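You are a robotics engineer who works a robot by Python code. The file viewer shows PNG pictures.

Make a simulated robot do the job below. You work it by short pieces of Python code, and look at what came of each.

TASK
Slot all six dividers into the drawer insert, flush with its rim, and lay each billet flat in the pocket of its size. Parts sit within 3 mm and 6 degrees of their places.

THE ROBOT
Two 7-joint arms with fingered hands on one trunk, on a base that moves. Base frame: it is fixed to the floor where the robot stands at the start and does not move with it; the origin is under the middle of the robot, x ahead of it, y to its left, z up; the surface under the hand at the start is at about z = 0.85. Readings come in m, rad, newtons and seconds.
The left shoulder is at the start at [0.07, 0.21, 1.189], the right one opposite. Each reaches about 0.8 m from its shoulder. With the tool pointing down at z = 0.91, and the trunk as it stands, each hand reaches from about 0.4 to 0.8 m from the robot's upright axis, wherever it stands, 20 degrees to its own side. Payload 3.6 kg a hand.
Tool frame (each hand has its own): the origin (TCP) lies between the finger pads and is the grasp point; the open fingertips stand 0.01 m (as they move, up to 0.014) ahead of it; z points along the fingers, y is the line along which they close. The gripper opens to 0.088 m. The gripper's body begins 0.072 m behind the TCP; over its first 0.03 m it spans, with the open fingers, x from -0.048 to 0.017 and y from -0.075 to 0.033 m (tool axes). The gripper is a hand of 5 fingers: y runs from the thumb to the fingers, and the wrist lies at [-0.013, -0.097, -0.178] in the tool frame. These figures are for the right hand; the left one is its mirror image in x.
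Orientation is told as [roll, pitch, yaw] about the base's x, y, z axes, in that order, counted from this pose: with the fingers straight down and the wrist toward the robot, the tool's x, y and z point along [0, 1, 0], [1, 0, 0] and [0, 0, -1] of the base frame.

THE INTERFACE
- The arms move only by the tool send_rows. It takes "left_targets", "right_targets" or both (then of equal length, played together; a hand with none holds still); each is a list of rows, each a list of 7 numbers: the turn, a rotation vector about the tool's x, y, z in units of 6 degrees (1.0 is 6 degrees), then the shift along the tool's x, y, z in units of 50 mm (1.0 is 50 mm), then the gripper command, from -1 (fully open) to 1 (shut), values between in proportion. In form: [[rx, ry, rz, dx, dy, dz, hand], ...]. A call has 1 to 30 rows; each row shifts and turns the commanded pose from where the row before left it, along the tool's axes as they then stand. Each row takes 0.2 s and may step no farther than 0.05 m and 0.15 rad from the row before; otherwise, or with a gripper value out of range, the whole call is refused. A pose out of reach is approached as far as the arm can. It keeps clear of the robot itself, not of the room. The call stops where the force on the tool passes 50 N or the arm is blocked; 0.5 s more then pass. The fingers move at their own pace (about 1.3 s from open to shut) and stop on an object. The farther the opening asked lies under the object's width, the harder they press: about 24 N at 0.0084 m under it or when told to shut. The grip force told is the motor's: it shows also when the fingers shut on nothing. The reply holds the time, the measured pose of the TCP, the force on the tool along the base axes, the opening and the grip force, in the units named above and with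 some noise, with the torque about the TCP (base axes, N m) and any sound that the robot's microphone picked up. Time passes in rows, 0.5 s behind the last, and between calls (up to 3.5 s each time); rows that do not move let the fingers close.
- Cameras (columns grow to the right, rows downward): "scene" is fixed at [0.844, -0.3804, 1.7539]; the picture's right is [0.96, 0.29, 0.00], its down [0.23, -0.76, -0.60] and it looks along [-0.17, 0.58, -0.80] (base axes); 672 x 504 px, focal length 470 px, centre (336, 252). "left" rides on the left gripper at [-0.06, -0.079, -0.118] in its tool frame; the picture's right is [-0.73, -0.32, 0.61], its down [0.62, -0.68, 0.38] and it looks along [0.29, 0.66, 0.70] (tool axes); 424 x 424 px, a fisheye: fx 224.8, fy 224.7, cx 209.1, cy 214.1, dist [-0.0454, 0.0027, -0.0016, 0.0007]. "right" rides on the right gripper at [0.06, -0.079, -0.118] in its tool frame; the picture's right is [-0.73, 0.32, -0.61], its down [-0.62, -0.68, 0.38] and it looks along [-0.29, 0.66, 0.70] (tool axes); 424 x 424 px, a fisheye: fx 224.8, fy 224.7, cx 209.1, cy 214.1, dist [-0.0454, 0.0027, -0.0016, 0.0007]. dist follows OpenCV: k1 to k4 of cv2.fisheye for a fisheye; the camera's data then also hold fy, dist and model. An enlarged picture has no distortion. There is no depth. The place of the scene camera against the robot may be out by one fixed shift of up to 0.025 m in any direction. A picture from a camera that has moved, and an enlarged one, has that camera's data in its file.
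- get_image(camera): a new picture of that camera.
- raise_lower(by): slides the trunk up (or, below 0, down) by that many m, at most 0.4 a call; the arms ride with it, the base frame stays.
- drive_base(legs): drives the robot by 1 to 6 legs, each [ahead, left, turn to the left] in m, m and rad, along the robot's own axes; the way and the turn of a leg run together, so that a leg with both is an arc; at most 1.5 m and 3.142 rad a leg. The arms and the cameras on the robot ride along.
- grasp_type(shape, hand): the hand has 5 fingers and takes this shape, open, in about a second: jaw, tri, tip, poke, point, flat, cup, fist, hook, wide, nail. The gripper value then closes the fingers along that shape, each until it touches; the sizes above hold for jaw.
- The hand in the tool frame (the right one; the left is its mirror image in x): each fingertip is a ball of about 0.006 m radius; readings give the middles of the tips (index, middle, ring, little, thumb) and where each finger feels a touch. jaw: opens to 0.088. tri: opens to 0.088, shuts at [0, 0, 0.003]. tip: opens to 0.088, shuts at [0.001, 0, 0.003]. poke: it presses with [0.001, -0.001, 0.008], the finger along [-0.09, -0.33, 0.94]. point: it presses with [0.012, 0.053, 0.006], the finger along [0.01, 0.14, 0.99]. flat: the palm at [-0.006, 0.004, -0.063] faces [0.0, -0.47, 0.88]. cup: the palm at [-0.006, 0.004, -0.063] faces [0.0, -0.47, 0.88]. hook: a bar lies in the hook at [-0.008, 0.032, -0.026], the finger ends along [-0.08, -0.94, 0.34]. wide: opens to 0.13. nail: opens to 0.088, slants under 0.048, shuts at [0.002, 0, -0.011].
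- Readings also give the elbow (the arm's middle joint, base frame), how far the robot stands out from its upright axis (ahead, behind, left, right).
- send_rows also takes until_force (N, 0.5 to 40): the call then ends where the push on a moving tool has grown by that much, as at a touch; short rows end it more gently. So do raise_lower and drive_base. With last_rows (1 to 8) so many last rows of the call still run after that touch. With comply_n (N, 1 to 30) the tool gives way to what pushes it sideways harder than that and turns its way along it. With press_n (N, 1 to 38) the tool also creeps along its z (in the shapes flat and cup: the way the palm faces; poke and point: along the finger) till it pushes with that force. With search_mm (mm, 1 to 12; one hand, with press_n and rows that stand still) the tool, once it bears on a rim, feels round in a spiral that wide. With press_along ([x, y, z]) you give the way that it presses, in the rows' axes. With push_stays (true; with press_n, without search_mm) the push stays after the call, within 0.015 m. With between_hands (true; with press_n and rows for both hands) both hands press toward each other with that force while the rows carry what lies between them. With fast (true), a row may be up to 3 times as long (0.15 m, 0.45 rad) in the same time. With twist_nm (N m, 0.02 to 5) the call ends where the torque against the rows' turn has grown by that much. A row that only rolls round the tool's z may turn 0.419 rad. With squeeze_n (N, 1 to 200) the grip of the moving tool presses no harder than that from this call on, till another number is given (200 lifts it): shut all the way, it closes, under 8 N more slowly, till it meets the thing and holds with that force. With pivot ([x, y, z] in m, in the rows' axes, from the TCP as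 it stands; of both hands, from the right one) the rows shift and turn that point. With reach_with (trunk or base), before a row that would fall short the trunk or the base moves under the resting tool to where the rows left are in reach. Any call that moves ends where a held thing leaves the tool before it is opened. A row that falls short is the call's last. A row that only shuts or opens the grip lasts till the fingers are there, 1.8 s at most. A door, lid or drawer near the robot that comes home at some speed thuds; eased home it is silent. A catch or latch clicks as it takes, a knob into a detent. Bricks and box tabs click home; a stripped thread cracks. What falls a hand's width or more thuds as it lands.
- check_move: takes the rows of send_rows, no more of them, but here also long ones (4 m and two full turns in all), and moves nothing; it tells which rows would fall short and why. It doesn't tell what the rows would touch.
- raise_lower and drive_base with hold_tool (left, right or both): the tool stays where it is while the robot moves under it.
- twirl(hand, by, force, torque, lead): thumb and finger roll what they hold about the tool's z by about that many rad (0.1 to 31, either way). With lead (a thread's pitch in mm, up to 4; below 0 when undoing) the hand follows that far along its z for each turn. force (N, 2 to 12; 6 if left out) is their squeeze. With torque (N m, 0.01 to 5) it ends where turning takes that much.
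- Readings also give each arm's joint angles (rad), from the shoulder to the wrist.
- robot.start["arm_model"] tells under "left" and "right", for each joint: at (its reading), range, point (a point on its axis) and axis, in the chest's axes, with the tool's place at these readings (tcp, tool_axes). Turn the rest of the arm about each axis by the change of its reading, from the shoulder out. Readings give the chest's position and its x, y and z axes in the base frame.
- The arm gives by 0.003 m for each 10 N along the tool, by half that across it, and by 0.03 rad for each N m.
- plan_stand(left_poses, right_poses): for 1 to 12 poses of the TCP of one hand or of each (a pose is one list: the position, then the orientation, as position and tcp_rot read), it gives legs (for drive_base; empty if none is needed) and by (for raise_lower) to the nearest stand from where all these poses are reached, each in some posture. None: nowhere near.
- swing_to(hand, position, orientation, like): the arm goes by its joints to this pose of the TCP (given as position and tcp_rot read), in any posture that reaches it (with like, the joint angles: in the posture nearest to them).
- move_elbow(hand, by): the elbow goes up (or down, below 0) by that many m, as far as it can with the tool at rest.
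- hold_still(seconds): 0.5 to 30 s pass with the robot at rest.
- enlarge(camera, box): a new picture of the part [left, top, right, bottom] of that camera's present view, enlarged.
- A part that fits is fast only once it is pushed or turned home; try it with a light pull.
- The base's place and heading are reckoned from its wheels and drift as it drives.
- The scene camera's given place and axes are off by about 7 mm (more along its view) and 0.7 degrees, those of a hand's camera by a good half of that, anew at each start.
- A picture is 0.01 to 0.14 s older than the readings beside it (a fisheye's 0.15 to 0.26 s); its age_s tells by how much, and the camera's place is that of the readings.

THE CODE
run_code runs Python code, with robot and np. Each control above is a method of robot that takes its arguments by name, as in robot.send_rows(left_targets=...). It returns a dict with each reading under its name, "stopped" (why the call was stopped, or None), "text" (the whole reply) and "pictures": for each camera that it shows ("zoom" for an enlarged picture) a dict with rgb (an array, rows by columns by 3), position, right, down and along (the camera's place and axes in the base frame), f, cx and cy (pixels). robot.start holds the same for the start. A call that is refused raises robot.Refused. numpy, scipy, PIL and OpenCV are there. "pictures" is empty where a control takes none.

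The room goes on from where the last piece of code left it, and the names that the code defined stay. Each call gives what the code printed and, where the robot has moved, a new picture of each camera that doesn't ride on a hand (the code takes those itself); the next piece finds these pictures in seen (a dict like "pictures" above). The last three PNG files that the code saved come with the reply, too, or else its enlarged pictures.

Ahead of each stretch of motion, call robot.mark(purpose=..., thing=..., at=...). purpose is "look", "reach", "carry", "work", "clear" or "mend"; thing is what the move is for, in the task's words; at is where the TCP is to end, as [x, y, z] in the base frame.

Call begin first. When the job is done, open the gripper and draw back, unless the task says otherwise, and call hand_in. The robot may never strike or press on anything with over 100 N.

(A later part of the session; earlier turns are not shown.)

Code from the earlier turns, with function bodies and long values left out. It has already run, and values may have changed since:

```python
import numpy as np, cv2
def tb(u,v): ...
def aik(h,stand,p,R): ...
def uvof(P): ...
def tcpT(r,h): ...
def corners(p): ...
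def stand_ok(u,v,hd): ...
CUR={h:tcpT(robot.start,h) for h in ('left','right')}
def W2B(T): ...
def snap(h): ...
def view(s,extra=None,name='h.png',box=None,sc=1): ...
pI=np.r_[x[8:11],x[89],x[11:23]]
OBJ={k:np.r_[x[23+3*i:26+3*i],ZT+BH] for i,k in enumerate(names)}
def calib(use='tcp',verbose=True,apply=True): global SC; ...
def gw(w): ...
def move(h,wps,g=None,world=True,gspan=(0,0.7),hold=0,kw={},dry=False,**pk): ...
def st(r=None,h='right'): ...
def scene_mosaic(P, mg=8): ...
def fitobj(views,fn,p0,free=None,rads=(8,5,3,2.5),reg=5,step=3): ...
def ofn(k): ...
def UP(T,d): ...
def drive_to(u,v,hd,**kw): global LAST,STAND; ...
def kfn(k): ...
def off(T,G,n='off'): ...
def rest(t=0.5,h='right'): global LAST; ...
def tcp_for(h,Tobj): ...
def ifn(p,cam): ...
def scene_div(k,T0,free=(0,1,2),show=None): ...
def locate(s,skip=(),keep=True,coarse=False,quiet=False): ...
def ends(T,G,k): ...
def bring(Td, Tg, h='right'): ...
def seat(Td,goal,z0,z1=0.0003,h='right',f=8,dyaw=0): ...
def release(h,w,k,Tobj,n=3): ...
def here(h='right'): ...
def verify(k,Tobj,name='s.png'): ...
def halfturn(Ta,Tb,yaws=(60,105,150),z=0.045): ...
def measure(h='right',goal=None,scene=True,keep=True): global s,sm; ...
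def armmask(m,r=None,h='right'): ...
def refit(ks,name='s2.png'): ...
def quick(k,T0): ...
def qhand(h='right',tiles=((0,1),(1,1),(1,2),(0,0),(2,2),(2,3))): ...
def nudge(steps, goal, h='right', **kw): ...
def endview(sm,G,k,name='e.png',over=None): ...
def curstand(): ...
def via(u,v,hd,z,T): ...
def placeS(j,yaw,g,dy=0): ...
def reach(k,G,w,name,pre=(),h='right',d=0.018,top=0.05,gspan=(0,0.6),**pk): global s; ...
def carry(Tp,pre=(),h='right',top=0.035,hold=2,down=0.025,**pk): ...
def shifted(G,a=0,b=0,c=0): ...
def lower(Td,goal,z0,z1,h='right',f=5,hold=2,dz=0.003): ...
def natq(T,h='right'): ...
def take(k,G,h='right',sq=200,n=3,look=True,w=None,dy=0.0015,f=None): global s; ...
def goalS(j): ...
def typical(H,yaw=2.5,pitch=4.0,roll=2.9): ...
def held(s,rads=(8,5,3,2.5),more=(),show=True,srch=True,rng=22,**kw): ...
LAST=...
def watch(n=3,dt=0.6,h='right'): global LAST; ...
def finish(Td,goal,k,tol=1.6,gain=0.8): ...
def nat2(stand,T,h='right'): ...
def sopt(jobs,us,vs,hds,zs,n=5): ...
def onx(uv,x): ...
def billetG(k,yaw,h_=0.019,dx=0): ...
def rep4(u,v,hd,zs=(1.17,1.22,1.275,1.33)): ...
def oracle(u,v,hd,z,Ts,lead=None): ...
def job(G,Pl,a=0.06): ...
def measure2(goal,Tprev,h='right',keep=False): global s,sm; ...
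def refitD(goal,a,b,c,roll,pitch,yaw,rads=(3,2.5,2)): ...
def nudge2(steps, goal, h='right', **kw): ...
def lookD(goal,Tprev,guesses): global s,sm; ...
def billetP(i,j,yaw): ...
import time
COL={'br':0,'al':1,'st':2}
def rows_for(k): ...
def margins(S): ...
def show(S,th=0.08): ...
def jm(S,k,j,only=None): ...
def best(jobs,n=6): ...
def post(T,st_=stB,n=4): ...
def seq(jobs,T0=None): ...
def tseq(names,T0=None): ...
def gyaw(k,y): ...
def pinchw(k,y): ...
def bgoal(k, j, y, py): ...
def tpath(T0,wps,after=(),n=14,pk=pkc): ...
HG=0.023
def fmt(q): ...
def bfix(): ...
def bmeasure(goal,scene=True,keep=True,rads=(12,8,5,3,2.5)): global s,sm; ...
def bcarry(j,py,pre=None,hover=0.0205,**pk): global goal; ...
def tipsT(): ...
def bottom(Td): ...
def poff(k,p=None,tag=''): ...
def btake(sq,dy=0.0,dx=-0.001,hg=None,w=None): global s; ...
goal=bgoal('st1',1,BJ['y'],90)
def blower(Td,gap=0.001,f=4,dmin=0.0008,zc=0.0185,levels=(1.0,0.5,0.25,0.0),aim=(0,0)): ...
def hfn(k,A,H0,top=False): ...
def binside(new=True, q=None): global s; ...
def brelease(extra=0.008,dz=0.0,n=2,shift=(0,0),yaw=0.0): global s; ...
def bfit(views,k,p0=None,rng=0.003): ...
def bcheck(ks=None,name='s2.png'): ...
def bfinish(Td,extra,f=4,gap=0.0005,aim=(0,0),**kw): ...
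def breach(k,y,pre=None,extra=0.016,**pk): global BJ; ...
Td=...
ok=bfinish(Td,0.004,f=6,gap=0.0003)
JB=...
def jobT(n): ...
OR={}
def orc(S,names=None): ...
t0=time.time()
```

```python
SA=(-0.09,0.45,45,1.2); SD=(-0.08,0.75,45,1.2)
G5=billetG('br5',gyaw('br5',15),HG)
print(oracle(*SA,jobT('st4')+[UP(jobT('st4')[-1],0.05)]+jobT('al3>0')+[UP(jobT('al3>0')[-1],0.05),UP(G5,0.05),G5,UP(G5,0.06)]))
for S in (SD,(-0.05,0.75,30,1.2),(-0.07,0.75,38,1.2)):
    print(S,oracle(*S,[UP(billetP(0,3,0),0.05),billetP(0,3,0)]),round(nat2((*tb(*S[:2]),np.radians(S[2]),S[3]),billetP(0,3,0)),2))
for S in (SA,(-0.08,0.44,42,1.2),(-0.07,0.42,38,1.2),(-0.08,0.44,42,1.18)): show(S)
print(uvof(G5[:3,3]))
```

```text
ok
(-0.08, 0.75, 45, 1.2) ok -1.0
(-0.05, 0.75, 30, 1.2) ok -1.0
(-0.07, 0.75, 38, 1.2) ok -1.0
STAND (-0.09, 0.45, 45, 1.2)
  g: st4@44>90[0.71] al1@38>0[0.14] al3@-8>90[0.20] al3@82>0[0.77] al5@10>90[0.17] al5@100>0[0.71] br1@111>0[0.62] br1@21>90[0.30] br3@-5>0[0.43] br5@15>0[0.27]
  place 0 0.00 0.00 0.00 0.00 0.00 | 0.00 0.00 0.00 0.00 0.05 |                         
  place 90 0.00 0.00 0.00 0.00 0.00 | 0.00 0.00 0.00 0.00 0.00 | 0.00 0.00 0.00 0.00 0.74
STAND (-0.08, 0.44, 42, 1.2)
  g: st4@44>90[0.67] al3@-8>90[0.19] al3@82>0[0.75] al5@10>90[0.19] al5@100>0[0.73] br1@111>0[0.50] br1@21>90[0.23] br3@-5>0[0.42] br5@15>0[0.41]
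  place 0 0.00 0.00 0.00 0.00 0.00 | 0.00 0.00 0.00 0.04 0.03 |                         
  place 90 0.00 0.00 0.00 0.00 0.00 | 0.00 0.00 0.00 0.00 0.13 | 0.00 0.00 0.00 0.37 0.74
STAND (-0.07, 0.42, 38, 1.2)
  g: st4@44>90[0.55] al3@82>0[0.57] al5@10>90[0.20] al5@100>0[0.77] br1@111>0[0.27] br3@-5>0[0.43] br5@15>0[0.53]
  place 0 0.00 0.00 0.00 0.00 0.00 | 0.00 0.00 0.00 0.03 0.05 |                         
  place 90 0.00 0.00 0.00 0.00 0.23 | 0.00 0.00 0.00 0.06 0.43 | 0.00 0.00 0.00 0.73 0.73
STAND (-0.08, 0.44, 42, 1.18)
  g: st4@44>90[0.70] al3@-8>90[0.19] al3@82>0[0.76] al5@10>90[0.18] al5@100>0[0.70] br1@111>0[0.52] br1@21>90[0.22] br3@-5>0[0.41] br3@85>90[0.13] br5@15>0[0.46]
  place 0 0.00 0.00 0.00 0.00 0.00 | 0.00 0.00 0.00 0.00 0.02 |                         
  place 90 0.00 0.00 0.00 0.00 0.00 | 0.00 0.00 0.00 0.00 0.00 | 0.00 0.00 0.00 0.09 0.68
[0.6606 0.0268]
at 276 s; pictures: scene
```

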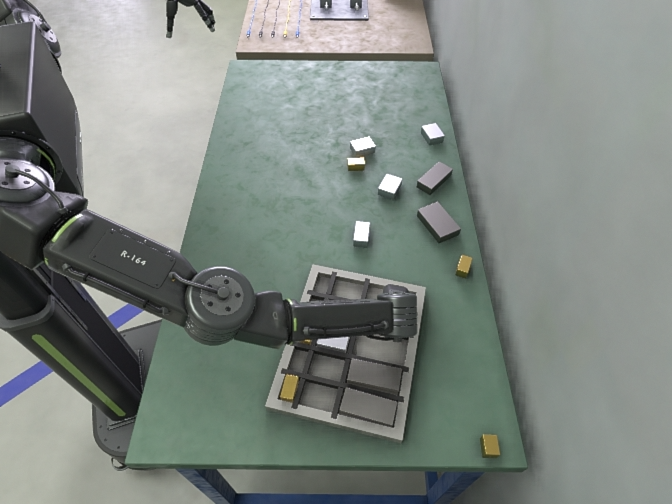

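```python
T3=jobT('st4')+[UP(jobT('st4')[-1],0.05)]+jobT('al3>0')+[UP(jobT('al3>0')[-1],0.05),UP(G5,0.05),G5,UP(G5,0.06)]
def bestq(S,T):
    r=aik('right',(*tb(*S[:2]),np.radians(S[2]),S[3]),T[:3,3],T[:3,:3])
    if r is None: return 'none'
    Q,m,el=r; ok=(Q[...,2]<-1.2)&(Q[...,0]>0.3); ok[[1,3]]=False; mm=np.where(ok,m,-1); i,j=np.unravel_index(mm.argmax(),mm.shape); return f'{mm[i,j]:.2f}(q2 {Q[i,j,1]:.2f})'
for S in [(-0.09,0.45,45,1.2),(-0.08,0.44,42,1.23),(-0.08,0.42,42,1.273),(-0.07,0.40,38,1.273),(-0.07,0.42,38,1.24),(-0.06,0.42,35,1.24),(-0.07,0.42,38,1.22),(-0.08,0.38,42,1.24)]:
    print(S,stand_ok(*S[:3]),oracle(*S,T3),[bestq(S,T) for T in (T3[1],T3[4],T3[7],T3[10],G5)])
print()
for S in [(-0.08,0.75,45,1.2),(-0.08,0.75,45,1.24),(-0.05,0.75,30,1.24),(-0.06,0.75,36,1.24),(-0.06,0.78,38,1.24),(-0.06,0.78,38,1.273)]:
    print(S,stand_ok(*S[:3]),[(n,bestq(S,jobT(n)[1]),bestq(S,jobT(n)[4])) for n in ('br5','br3>1','al1>1','br1>4','al2>4','al5','st3')])
```

```text
(-0.09, 0.45, 45, 1.2) True ok ['0.71(q2 0.60)', '0.61(q2 1.66)', '0.20(q2 -0.03)', '0.47(q2 2.10)', '0.27(q2 1.23)']
(-0.08, 0.44, 42, 1.23) True ok ['0.60(q2 0.44)', '0.07(q2 1.53)', '0.21(q2 -0.19)', '0.52(q2 1.98)', '0.29(q2 1.16)']
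(-0.08, 0.42, 42, 1.273) True x8:stretched ['0.35(q2 0.26)', '0.57(q2 1.44)', 'none', '0.37(q2 1.87)', '0.19(q2 1.07)']
(-0.07, 0.4, 38, 1.273) True x7:j2 ['0.08(q2 -0.00)', '0.77(q2 1.33)', 'none', '0.49(q2 1.76)', '0.36(q2 1.02)']
(-0.07, 0.42, 38, 1.24) True x8:the arm would meet the ['0.42(q2 0.22)', '0.71(q2 1.42)', 'none', '0.57(q2 1.87)', '0.41(q2 1.11)']
(-0.06, 0.42, 35, 1.24) True x8:the arm would meet the ['0.39(q2 0.14)', '0.72(q2 1.37)', 'none', '0.60(q2 1.81)', '0.45(q2 1.07)']
(-0.07, 0.42, 38, 1.22) True x8:the arm would meet the ['0.49(q2 0.26)', '0.69(q2 1.45)', 'none', '0.58(q2 1.92)', '0.48(q2 1.16)']
(-0.08, 0.38, 42, 1.24) True x7:stretched ['0.25(q2 0.14)', '0.77(q2 1.44)', 'none', '0.54(q2 1.90)', '0.54(q2 1.21)']

(-0.08, 0.75, 45, 1.2) True [('br5', 'none', '0.35(q2 2.22)'), ('br3>1', '0.70(q2 1.28)', '0.47(q2 2.10)'), ('al1>1', '0.35(q2 0.79)', '0.54(q2 2.03)'), ('br1>4', '0.66(q2 1.18)', '0.26(q2 2.16)'), ('al2>4', '0.48(q2 0.38)', '0.36(q2 1.96)'), ('al5', '0.56(q2 1.74)', '0.44(q2 2.12)'), ('st3', '0.25(q2 0.62)', '0.15(q2 1.59)')]
(-0.08, 0.75, 45, 1.24) True [('br5', 'none', '0.46(q2 2.10)'), ('br3>1', '0.64(q2 1.21)', '0.45(q2 1.96)'), ('al1>1', '0.38(q2 0.75)', '0.65(q2 1.92)'), ('br1>4', '0.73(q2 1.13)', '0.33(q2 2.02)'), ('al2>4', '0.34(q2 0.29)', '0.37(q2 1.90)'), ('al5', '0.46(q2 1.65)', '0.55(q2 2.01)'), ('st3', '0.30(q2 0.58)', '0.06(q2 1.49)')]
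(-0.05, 0.75, 30, 1.24) True [('br5', 'none', '0.39(q2 1.93)'), ('br3>1', '0.59(q2 0.86)', '0.54(q2 2.03)'), ('al1>1', '0.40(q2 0.38)', '0.69(q2 1.87)'), ('br1>4', '0.74(q2 0.78)', '0.28(q2 1.85)'), ('al2>4', 'none', '0.38(q2 1.60)'), ('al5', '0.69(q2 1.34)', '0.56(q2 1.83)'), ('st3', '0.30(q2 0.18)', '0.26(q2 1.27)')]
(-0.06, 0.75, 36, 1.24) True [('br5', 'none', '0.41(q2 2.00)'), ('br3>1', '0.64(q2 1.02)', '0.40(q2 2.17)'), ('al1>1', '0.39(q2 0.53)', '0.63(q2 1.94)'), ('br1>4', '0.78(q2 0.91)', '0.29(q2 1.94)'), ('al2>4', '0.04(q2 -0.05)', '0.38(q2 1.72)'), ('al5', '0.69(q2 1.48)', '0.57(q2 1.92)'), ('st3', '0.29(q2 0.35)', '0.25(q2 1.38)')]
(-0.06, 0.78, 38, 1.24) True [('br5', 'none', '0.50(q2 2.05)'), ('br3>1', '0.61(q2 1.10)', '0.55(q2 2.00)'), ('al1>1', '0.38(q2 0.67)', '0.68(q2 1.89)'), ('br1>4', '0.72(q2 1.05)', '0.37(q2 1.99)'), ('al2>4', '0.41(q2 0.23)', '0.36(q2 1.78)'), ('al5', '-0.16(q2 2.38)', '0.61(q2 1.95)'), ('st3', '0.30(q2 0.49)', '0.15(q2 1.37)')]
(-0.06, 0.78, 38, 1.273) True [('br5', 'none', '0.56(q2 1.97)'), ('br3>1', '0.50(q2 1.01)', '0.47(q2 1.86)'), ('al1>1', '0.41(q2 0.64)', '0.75(q2 1.78)'), ('br1>4', '0.80(q2 1.01)', '0.44(q2 1.88)'), ('al2>4', '0.24(q2 0.13)', '0.17(q2 1.68)'), ('al5', '0.45(q2 1.49)', '0.70(q2 1.87)'), ('st3', '0.33(q2 0.45)', '0.11(q2 1.26)')]
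at 276 s; pictures: scene
```

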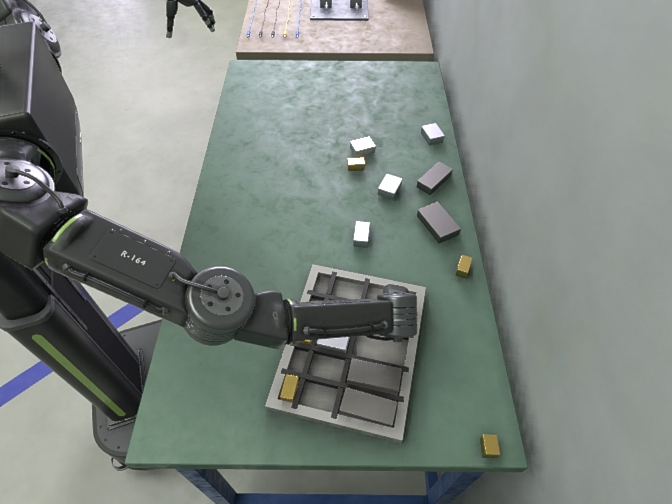

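```python
SA=(-0.085,0.445,44,1.22); t=oracle(*SA,T3); print(stand_ok(*SA[:3]),t)
if t=='ok':
    Tl=UP(here(),0.055); robot.mark(purpose='clear',thing='steel billet',at=W2B(Tl)[:3,3].tolist())
    move('right',[Tl],g=gw(0.06),gspan=(0.5,1),vmax=0.03,acc=0.012)
    G=billetG('st4',gyaw('st4',44),HG); robot.mark(purpose='reach',thing='steel billet',at=W2B(G)[:3,3].tolist())
    r=drive_to(*SA[:3])
    r=robot.raise_lower(by=float(SA[3]-LAST['chest position'][2]),hold_tool='right'); LAST=r; print(r['stopped'],r['chest position']); CUR['right']=tcpT(r,'right'); CUR['left']=tcpT(r,'left'); st(r)
    s=snap('right'); locate(s,coarse=True); calib(verbose=1); view(s); smI=bcheck()
```

```text
True ok
t=277.0 W [0.8076 0.1167 0.9368] [ 0.56  0.16 94.52] err [-2.   0.4 -2.2] [-0.17  0.14  0.24] F [-0.2, 0.0, -0.1] M [-0.01, -0.03, 0.0] open 0.0614 0.1 q [ 1.14  0.82 -1.31  0.88  2.01 -1.04 -1.22]
    right joints allow a turn about the tool's z of: [0.698, -0.349]
leg [ 0.122 -0.004  0.138] goal [0.206 0.096] 0.76
None [0.2044, 0.0929, 0.759]
t=279.1 W [0.884  0.2847 0.9372] [  0.45   0.1  102.43] err [0. 0. 0.] [-0.  0.  0.] F [0.7, -0.6, 0.2] M [-0.01, 0.03, 0.04] open 0.062 0.1 q [ 1.14  0.82 -1.31  0.88  2.01 -1.04 -1.22]
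None [0.2051, 0.0956, 1.2179]
t=280.8 W [0.8844 0.2858 0.9368] [  0.56   0.1  102.43] err [0. 0. 0.] [ 0.  0. -0.] F [-0.4, 0.1, -0.4] M [0.0, 0.01, -0.01] open 0.062 0.1 q [ 1.24  0.9  -1.32  1.    1.98 -1.1  -1.09]
locate err 0.25 inl 717 / 851 dTCP mm [-0.   5.5  1.2] deg [-0.14  0.04  0.33]
tcp cost 53.0 Xr [-0.38 -0.15  0.06] [ 0.5 -0.1  1.8] tilt [ 0.02 -0.01] z -0.3 scale -0.0104 stands [(np.float64(0.57), 8.3, 23.5), (np.float64(0.51), 8.8, 23.5), (np.float64(0.76), 9.2, 26.5)]
[[ 0.02 -0.18  0.02  0.77 -0.35 -1.08]
 [ 0.04  0.07 -0.03  0.67  0.2  -0.31]
 [ 0.09  0.01 -0.   -0.17  0.51 -0.23]
 [ 0.12  0.06  0.01 -0.77  0.15 -0.36]
 [ 0.06 -0.04 -0.04  0.52 -0.49  0.04]
 [-0.15  0.03 -0.    0.    0.   -0.44]]
insert shift [-0.1   0.07  0.    0.  ] [(0.16, 1568)]
   st1 [(0.16, 424)] off (insert x,y) mm [-0.55  2.57] yaw 1.47
   st2 [(0.17, 352)] off (insert x,y) mm [ 0.8  -0.62] yaw 2.33
   st5 [(0.16, 442)] off (insert x,y) mm [-0.03  0.11] yaw -2.43
   al4 [(0.25, 314)] off (insert x,y) mm [-0.84 -0.2 ] yaw -0.11
   br2 [(0.5, 198)] off (insert x,y) mm [ 0.54 -0.17] yaw 2.13
   br4 [(0.32, 203)] off (insert x,y) mm [0.9 0.3] yaw 3.41
at 281 s; pictures: scene, h.png, s2.png
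```

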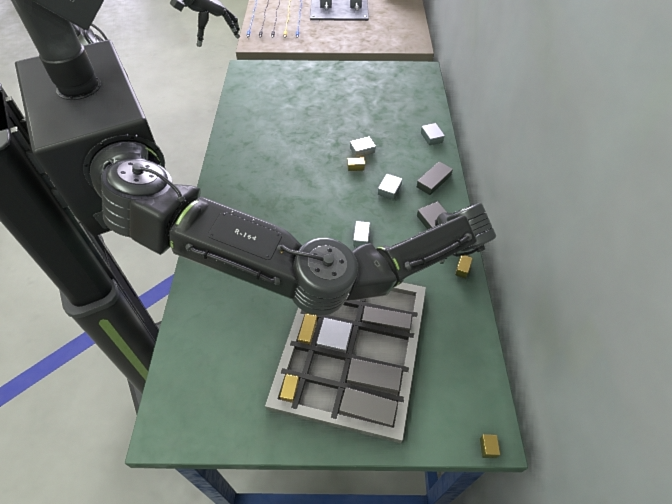

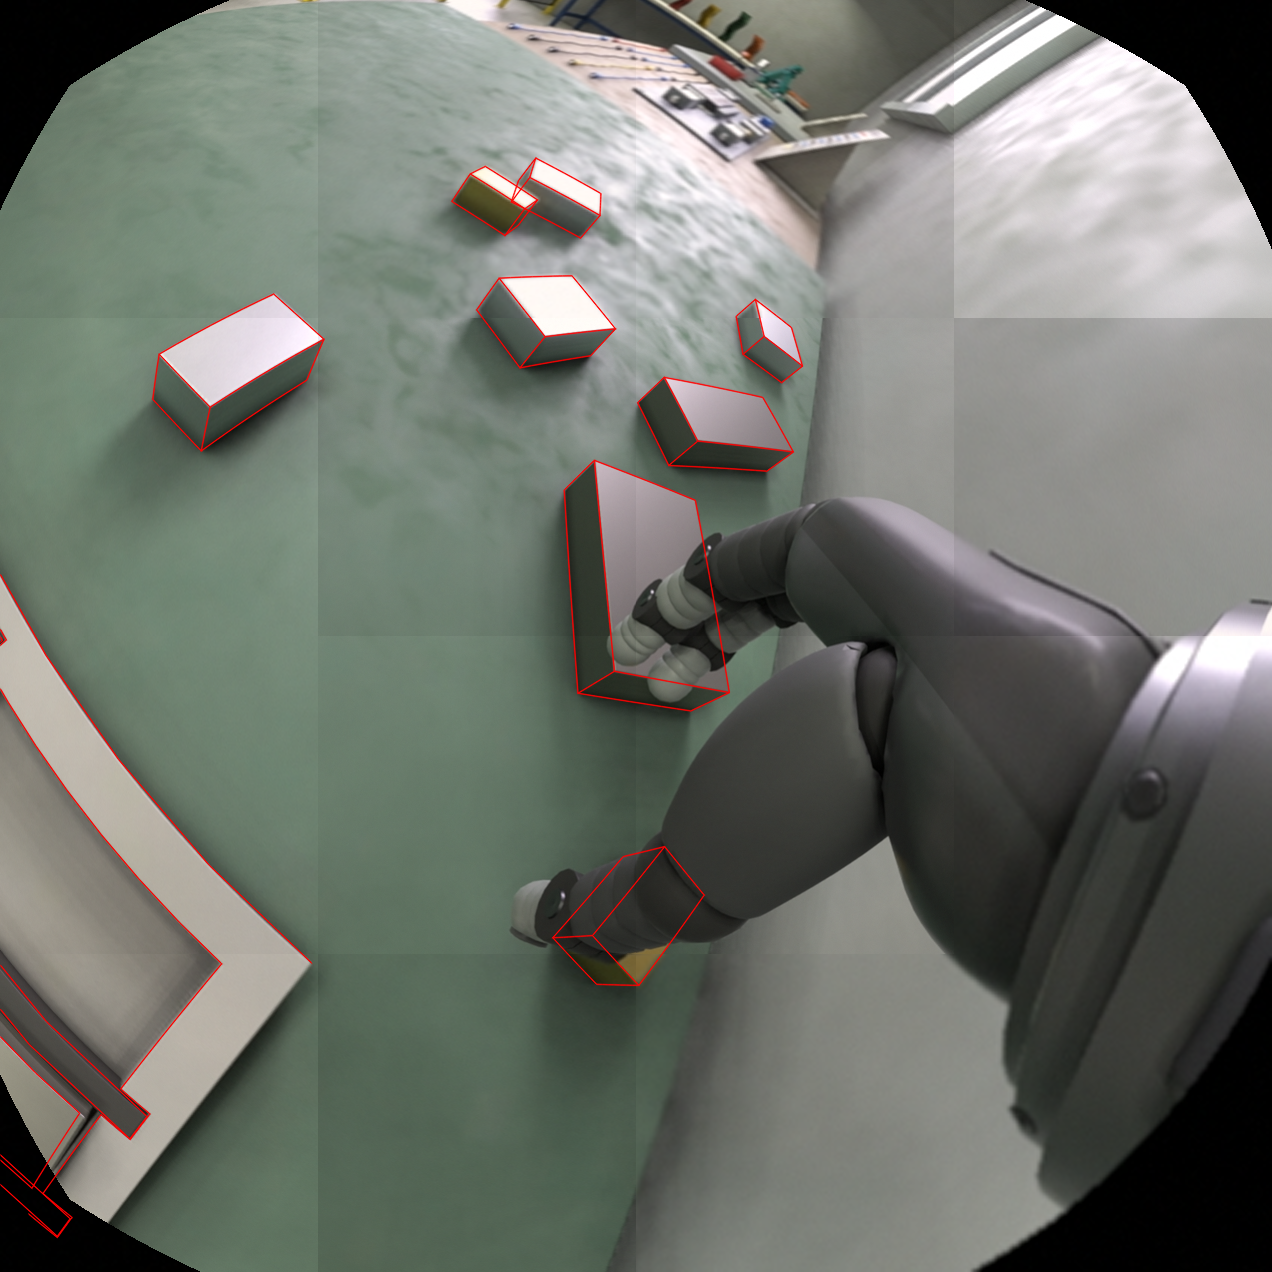

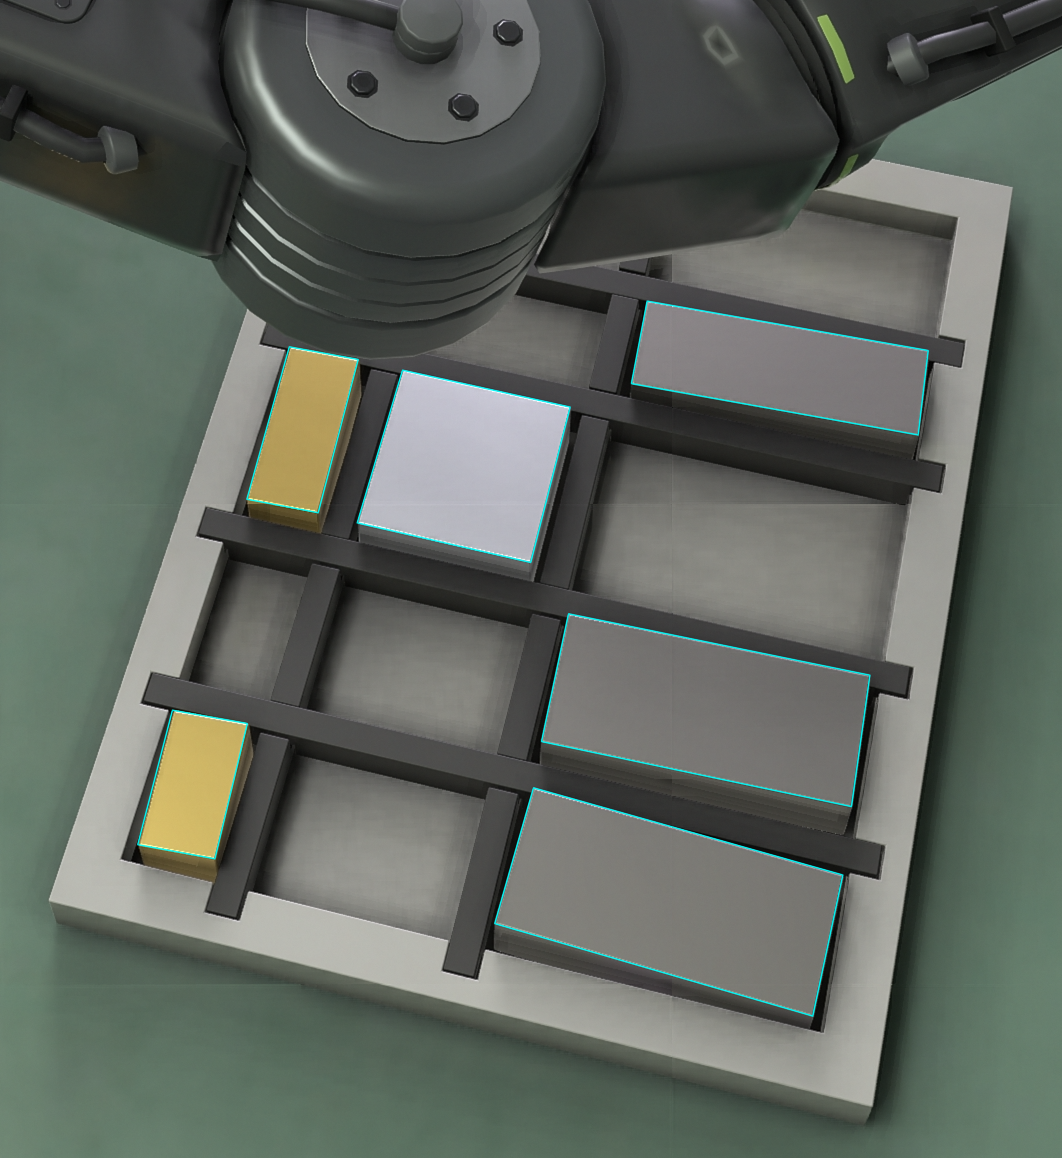

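```python
ok=breach('st4',44,pre=[],gspan=(0,0.6))
```

```text
t=284.6 W [0.8715 0.4265 0.8898] [-0.28  0.27 43.68] err [ 0.9  1.2 -1.2] [-0.39  0.    0.03] F [0.2, 0.4, 0.4] M [-0.01, -0.01, 0.0] open 0.0775 0.0 q [ 1.34  0.59 -1.65  1.07  1.06 -0.77  0.74]
    right joints allow a turn about the tool's z of: [1.222, -0.873]
   tips [[0.0073, 0.0444, 0.0039], [-0.0069, 0.044, 0.0047], [-0.0204, -0.0058, -0.0469], [-0.0296, -0.0074, -0.0519], [0.0002, -0.045, 0.0032]]
locate err 0.36 inl 529 / 701 dTCP mm [-0.3  2.6  2.1] deg [-0.01 -0.04 -0.03]
cam [0.8712 0.4291 0.8919] [-0.32  0.24 43.64]
goal [0.8706 0.4253 0.873 ] [ 0.    0.   43.65]
object moved [-0.02 -0.05 -0.15  0.  ] [(0.26, 389)]
at 285 s; pictures: scene, h.png
```

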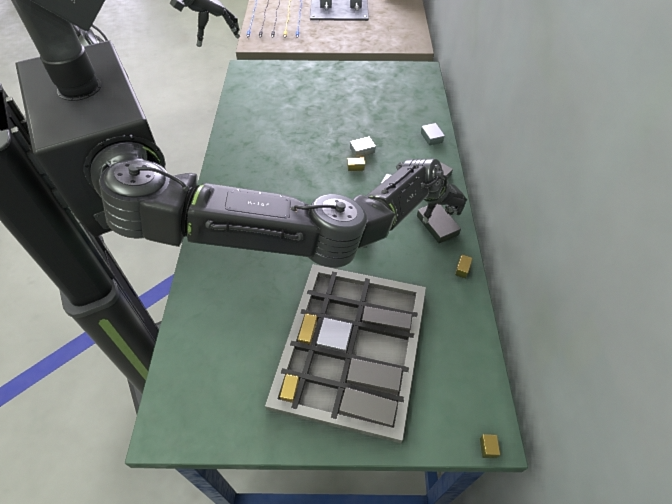

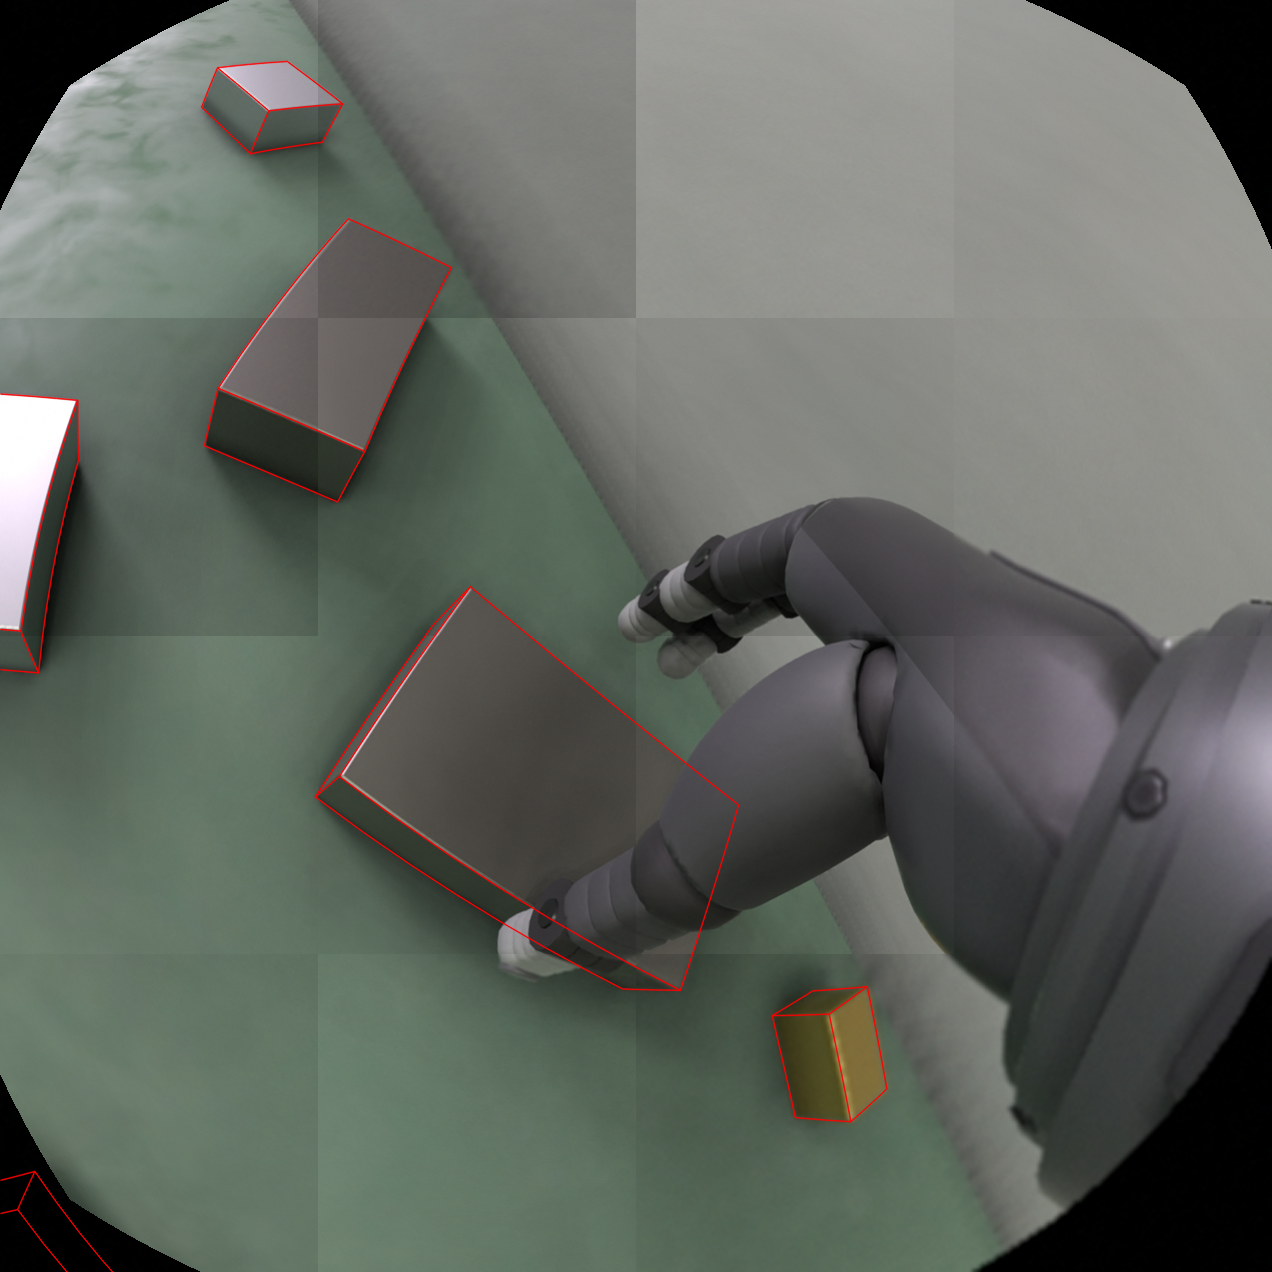

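```python
ok=btake(200,dx=0.0002,hg=0.0198)
```

```text
t=286.0 W [0.8711 0.4208 0.868 ] [ 0.18  0.09 43.68] err [ 1.2 -0.8 -0.9] [-0.33  0.15  0.17] F [-0.8, -0.6, 0.1] M [0.03, 0.02, 0.04] open 0.0775 0.0 q [ 1.29  0.59 -1.65  1.05  1.03 -0.72  0.76]
    right joints allow a turn about the tool's z of: [1.222, -0.349]
t=287.9 W [0.8709 0.4211 0.8678] [ 0.06  0.21 43.85] err [ 1.  -0.5 -1.1] [-0.49  0.16  0.34] F [0.1, 1.3, 0.3] M [-0.05, 0.04, 0.04] open 0.0538 23.8 q [ 1.29  0.59 -1.65  1.05  1.03 -0.72  0.75]
    right_touch: [[0.0068, 0.0303, 0.0026], [-0.0078, 0.03, 0.0024], -, -, [0.0008, -0.03, 0.0028]]
    right joints allow a turn about the tool's z of: [1.222, -0.349]
   tips [[0.0078, 0.0329, 0.0034], [-0.0077, 0.0328, 0.0024], [-0.0216, -0.0066, -0.0505], [-0.0298, -0.0071, -0.0565], [-0.001, -0.0343, 0.0027]]
locate err 0.42 inl 304 / 453 dTCP mm [-0.4  3.6  1.1] deg [ 0.06 -0.05 -0.21]
cam [0.8704 0.4247 0.8689] [ 0.07  0.14 43.64]
goal [0.8704 0.4254 0.8698] [ 0.   0.  43.5]
on table [(0.33, 579)] moved [ 0.41 -0.25  0.14  0.  ] in hand [-0.1  0.6 -5.8] | free fit [(0.35, 570)] rot [ 0.2  0.8 -0.1] mm [0.2 0.  0.4]
at 288 s; pictures: scene, h.png
```

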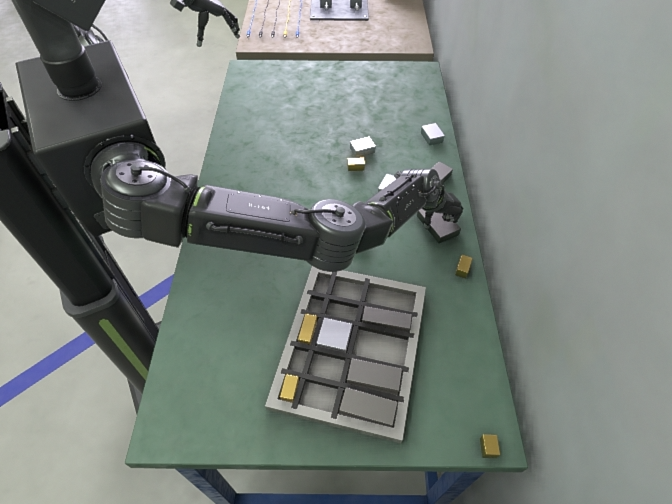

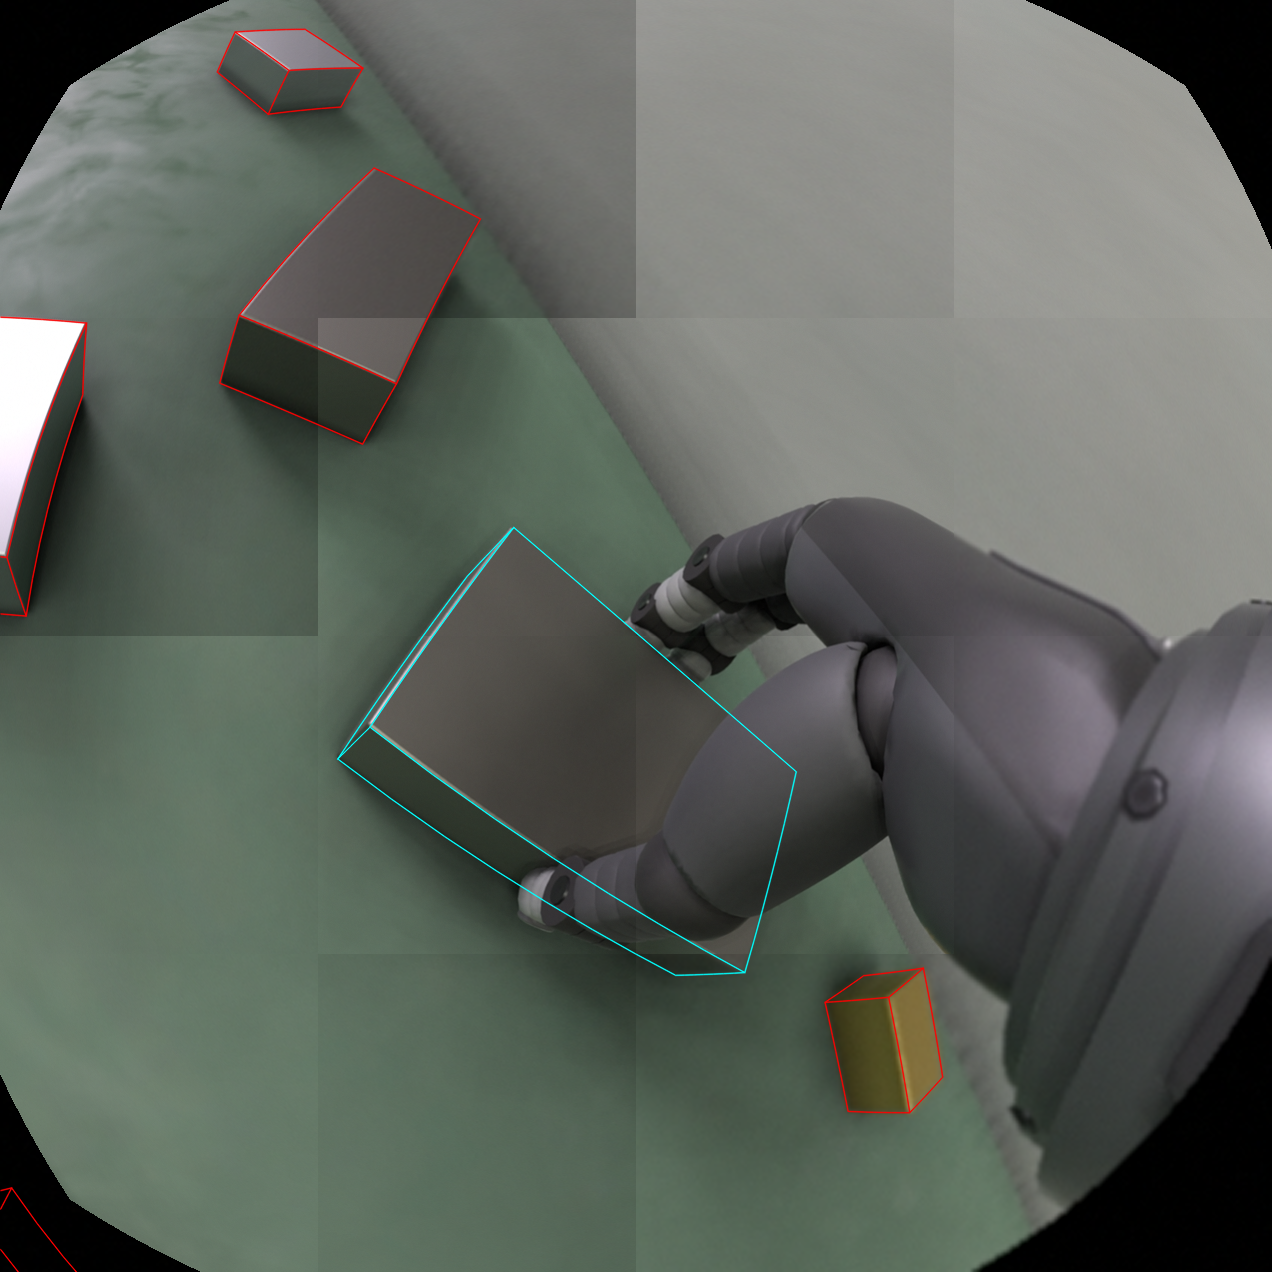

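```python
if bcarry(2,90,pre=[UP(here(),0.065)],vmax=0.035,acc=0.009,hover=0.027): Td=bmeasure(goal,scene=False); b=bottom(Td)
```

```text
rows 18
t=292.9 W [0.8123 0.0527 0.9014] [-0.01  0.27 92.84] err [ 0.3 -0.1  0.4] [-0.13 -0.09 -0.19] F [0.0, 0.2, -12.0] M [0.0, -0.01, 0.02] open 0.0475 24.2 q [ 1.16  1.66 -1.64  1.67  2.25 -0.75 -1.26]
    right_touch: [[0.0067, 0.0301, 0.0026], [-0.0084, 0.0304, 0.0039], -, -, [0.0004, -0.0298, 0.0032]]
    right joints allow a turn about the tool's z of: [0.349, -0.873]
locate err 0.49 inl 1531 / 2284 dTCP mm [-0.  -1.2  0.7] deg [-0.07 -0.08 -0.02]
  5dof [(0.2, 306)] rot [-0.2 -2.  -0.9] mm [-0.5  0.   3.5]
  6dof [(0.15, 464)] rot [-0.3 -2.7 -0.8] mm [-0.6 -0.2  2.9]
hand cam mm [-0.31  1.45 24.91] deg [-0.04  2.42  0.67]
cam [0.8122 0.0515 0.9021] [-0.08  0.34 92.81]
   bottom (insert x,y) mm [ 1.36 -1.42] height 24.9 tips over rim 20.8
at 293 s; pictures: scene, h.png
```

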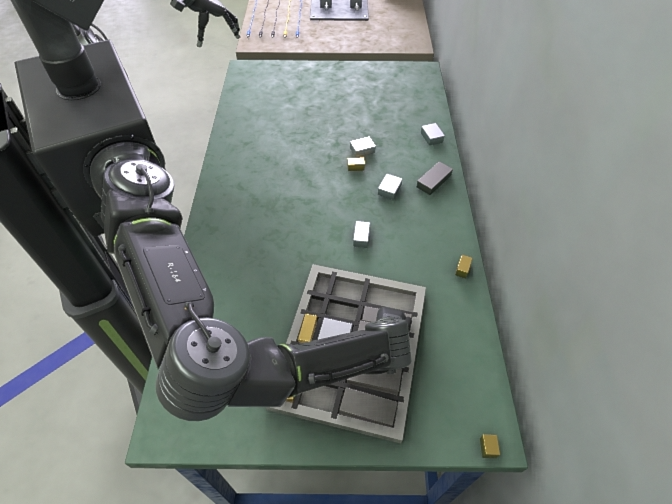

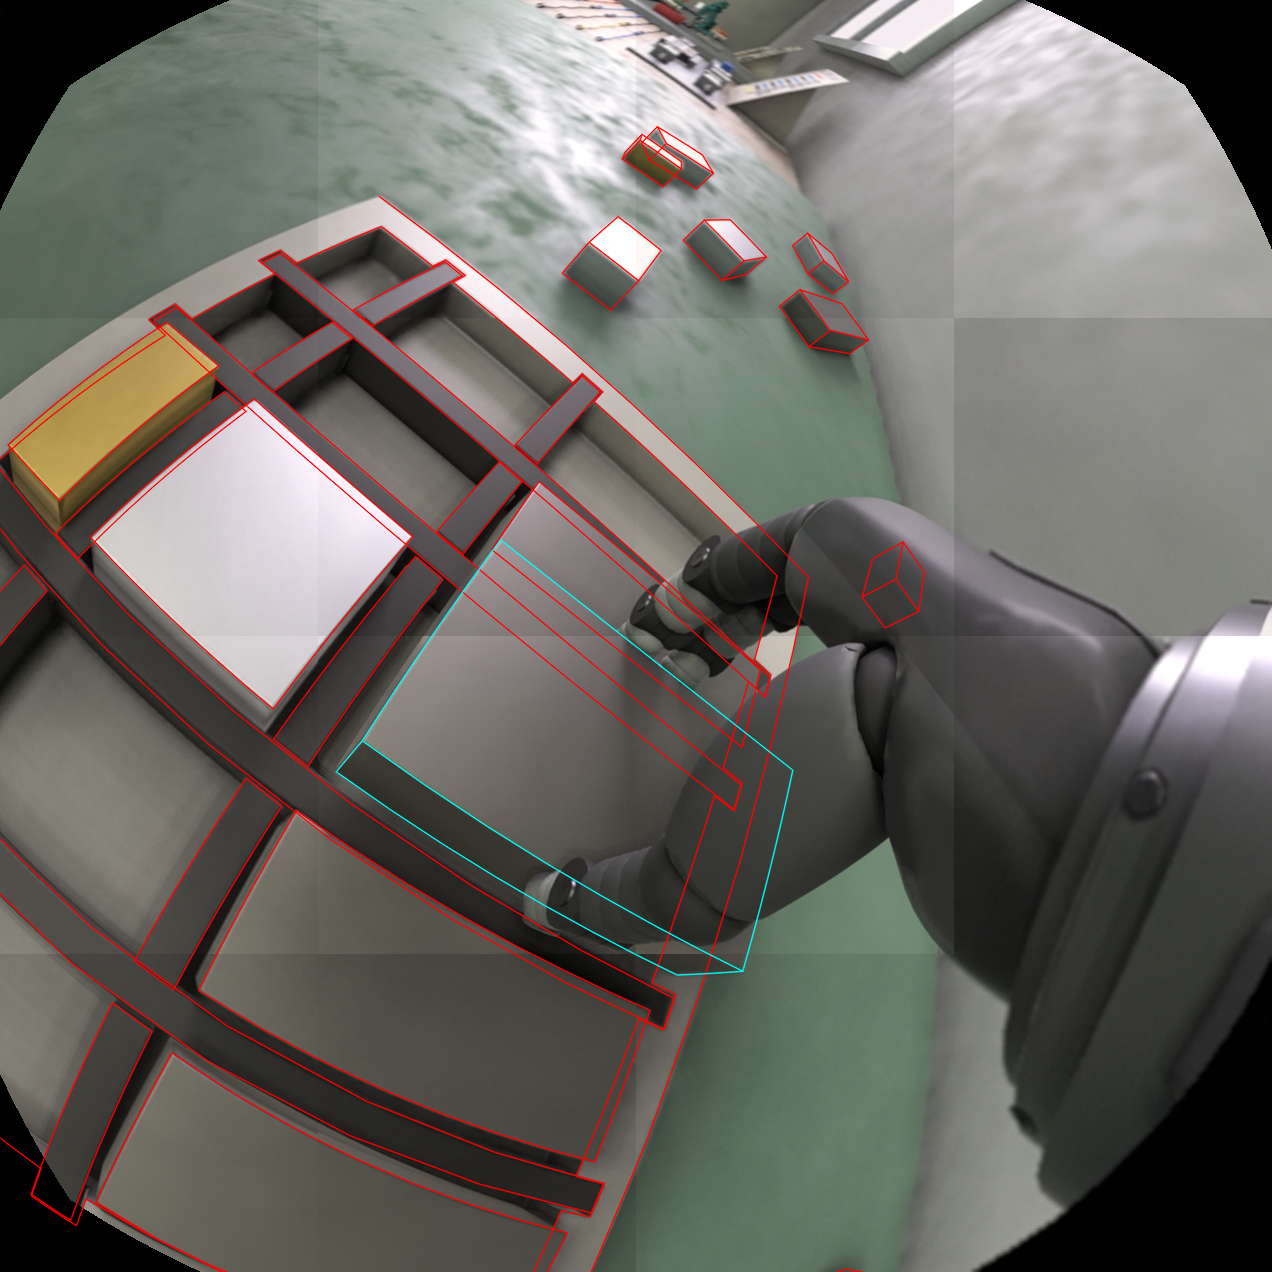

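```python
ok=bfinish(Td,0.001,f=7,gap=0.0003,aim=(0,0.0007))
```

```text
level 1.0 drop mm 5.8
t=294.7 W [0.8131 0.0541 0.8823] [ 2.57  0.38 92.44] err [ 1.6 -0.8  0.4] [-0.18  0.07  0.06] F [0.2, 0.1, -11.2] M [0.04, -0.05, 0.0] open 0.0475 23.9 q [ 1.13  1.6  -1.66  1.61  2.32 -0.75 -1.31]
    right_touch: [[0.0076, 0.0293, 0.0029], [-0.0079, 0.03, 0.0042], -, -, [0.0002, -0.03, 0.0037]]
    right joints allow a turn about the tool's z of: [0.349, -0.873]
locate err 0.51 inl 1587 / 2385 dTCP mm [-1.5 -0.4  1. ] deg [ 0.06 -0.03  0.02]
 unchanged:   bottom (insert x,y) mm [-0.26  0.88] height 6.1 tips over rim 1.6
  top fit [(0.13, 310)] rot [-0.3 -1.9 -0.1] mm [-0.  -0.1  3.5]
   mm [ 0.62 -0.85  5.86] deg [-0.08 -0.57 -0.43]
   bottom (insert x,y) mm [-0.87  0.88] height 5.9 tips over rim 1.6
   bottom (insert x,y) mm [-0.26  0.88] height 6.1 tips over rim 1.6
t=296.2 W [0.8108 0.0531 0.8819] [ 2.51  0.38 92.44] err [-0.7 -1.8 -0. ] [-0.18  0.01  0.06] F [0.5, -0.9, 2.0] M [0.01, 0.0, 0.0] open 0.0621 0.0 q [ 1.13  1.6  -1.66  1.6   2.32 -0.75 -1.31]
    right_touch: [-, [-0.0069, 0.0449, 0.0019], -, -, [0.0027, -0.0423, 0.0034]]
    right joints allow a turn about the tool's z of: [0.349, -0.873]
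   tips [[0.0073, 0.0366, 0.0032], [-0.0069, 0.0376, 0.0034], [-0.0001, -0.0381, 0.0021]]
locate err 0.55 inl 1504 / 2471 dTCP mm [-0.3  0.9  1.9] deg [ 0.06 -0.03 -0.01]
   st4 [(0.22, 301)] off (insert x,y) mm [-1.89 -0.47] yaw -0.44
at 296 s; pictures: scene, h2.png
```

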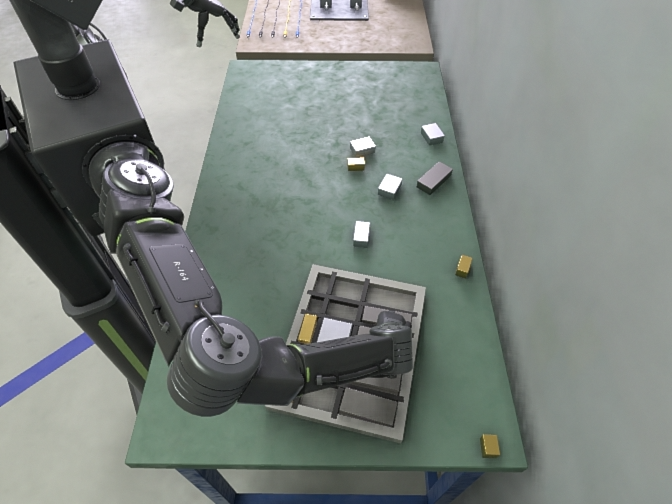

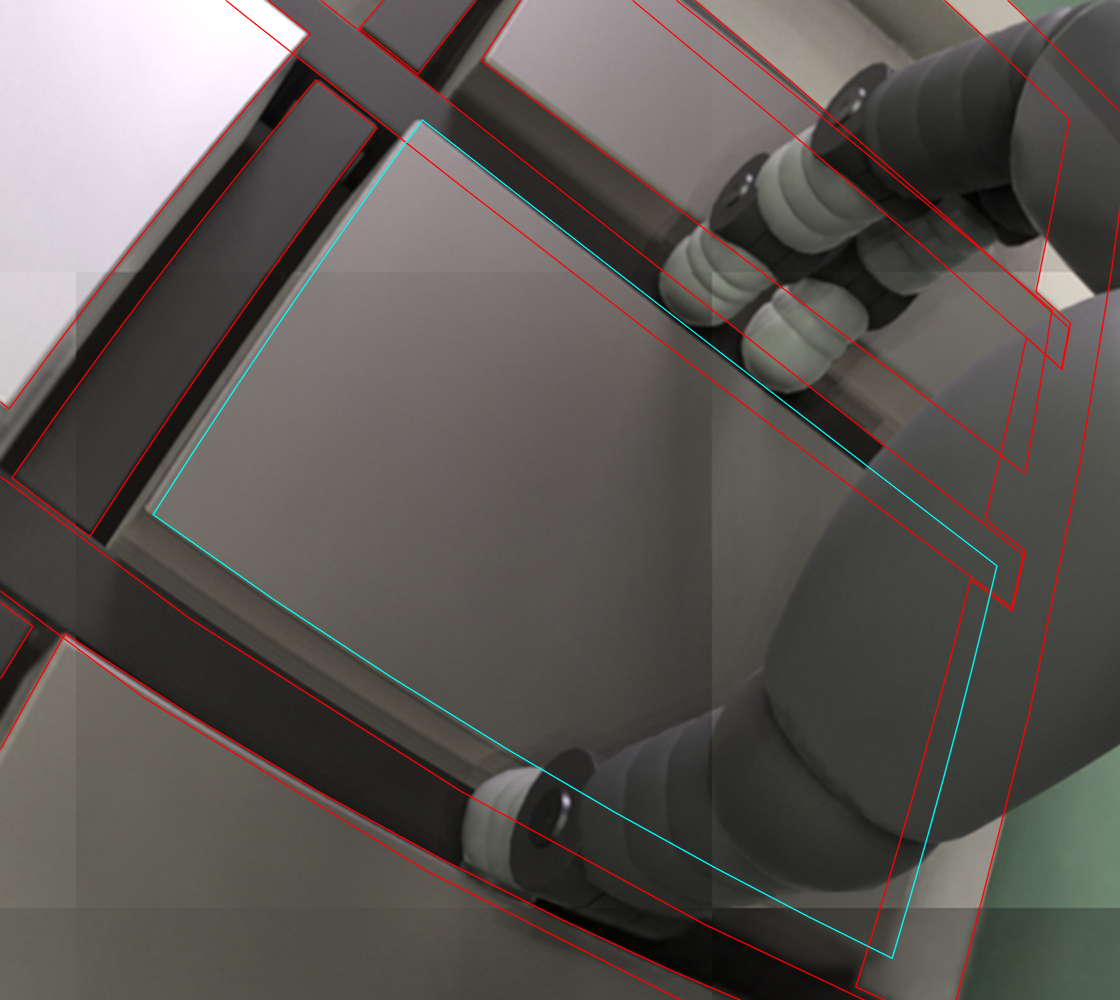

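```python
sm=scene_mosaic(np.vstack(corners(pI)[0])); sm['m']=armmask(sm['m']); ex=[]
for k in ('st1','st2','st5'):
    for vs,nm in (([s],'hand'),([s,sm],'both')):
        p,e=fitobj(vs,ofn(k),OBJ[k],[0,1,2],rads=(10,8,5,3,2.5),step=2); poff(k,p,nm+str(e))
    ex.append(ofn(k)(p,s['cam'])(p))
view(s,np.concatenate(ex),name='h2.png',box=(100,700,900,1272),sc=1.5)
```

```text
st1 hand[(0.31, 572)] off (insert x,y) mm [-1.86  2.28] yaw 1.22
   st1 both[(0.29, 581), (0.24, 168)] off (insert x,y) mm [-0.53  2.5 ] yaw 1.53
   st2 hand[(0.27, 161)] off (insert x,y) mm [0.92 0.19] yaw 2.94
   st2 both[(0.26, 161), (0.29, 242)] off (insert x,y) mm [0.9  0.18] yaw 2.61
   st5 hand[(0.23, 262)] off (insert x,y) mm [0.15 0.06] yaw -2.24
   st5 both[(0.37, 262), (0.21, 441)] off (insert x,y) mm [0.1  0.11] yaw -2.41
at 296 s; pictures: h2.png
```

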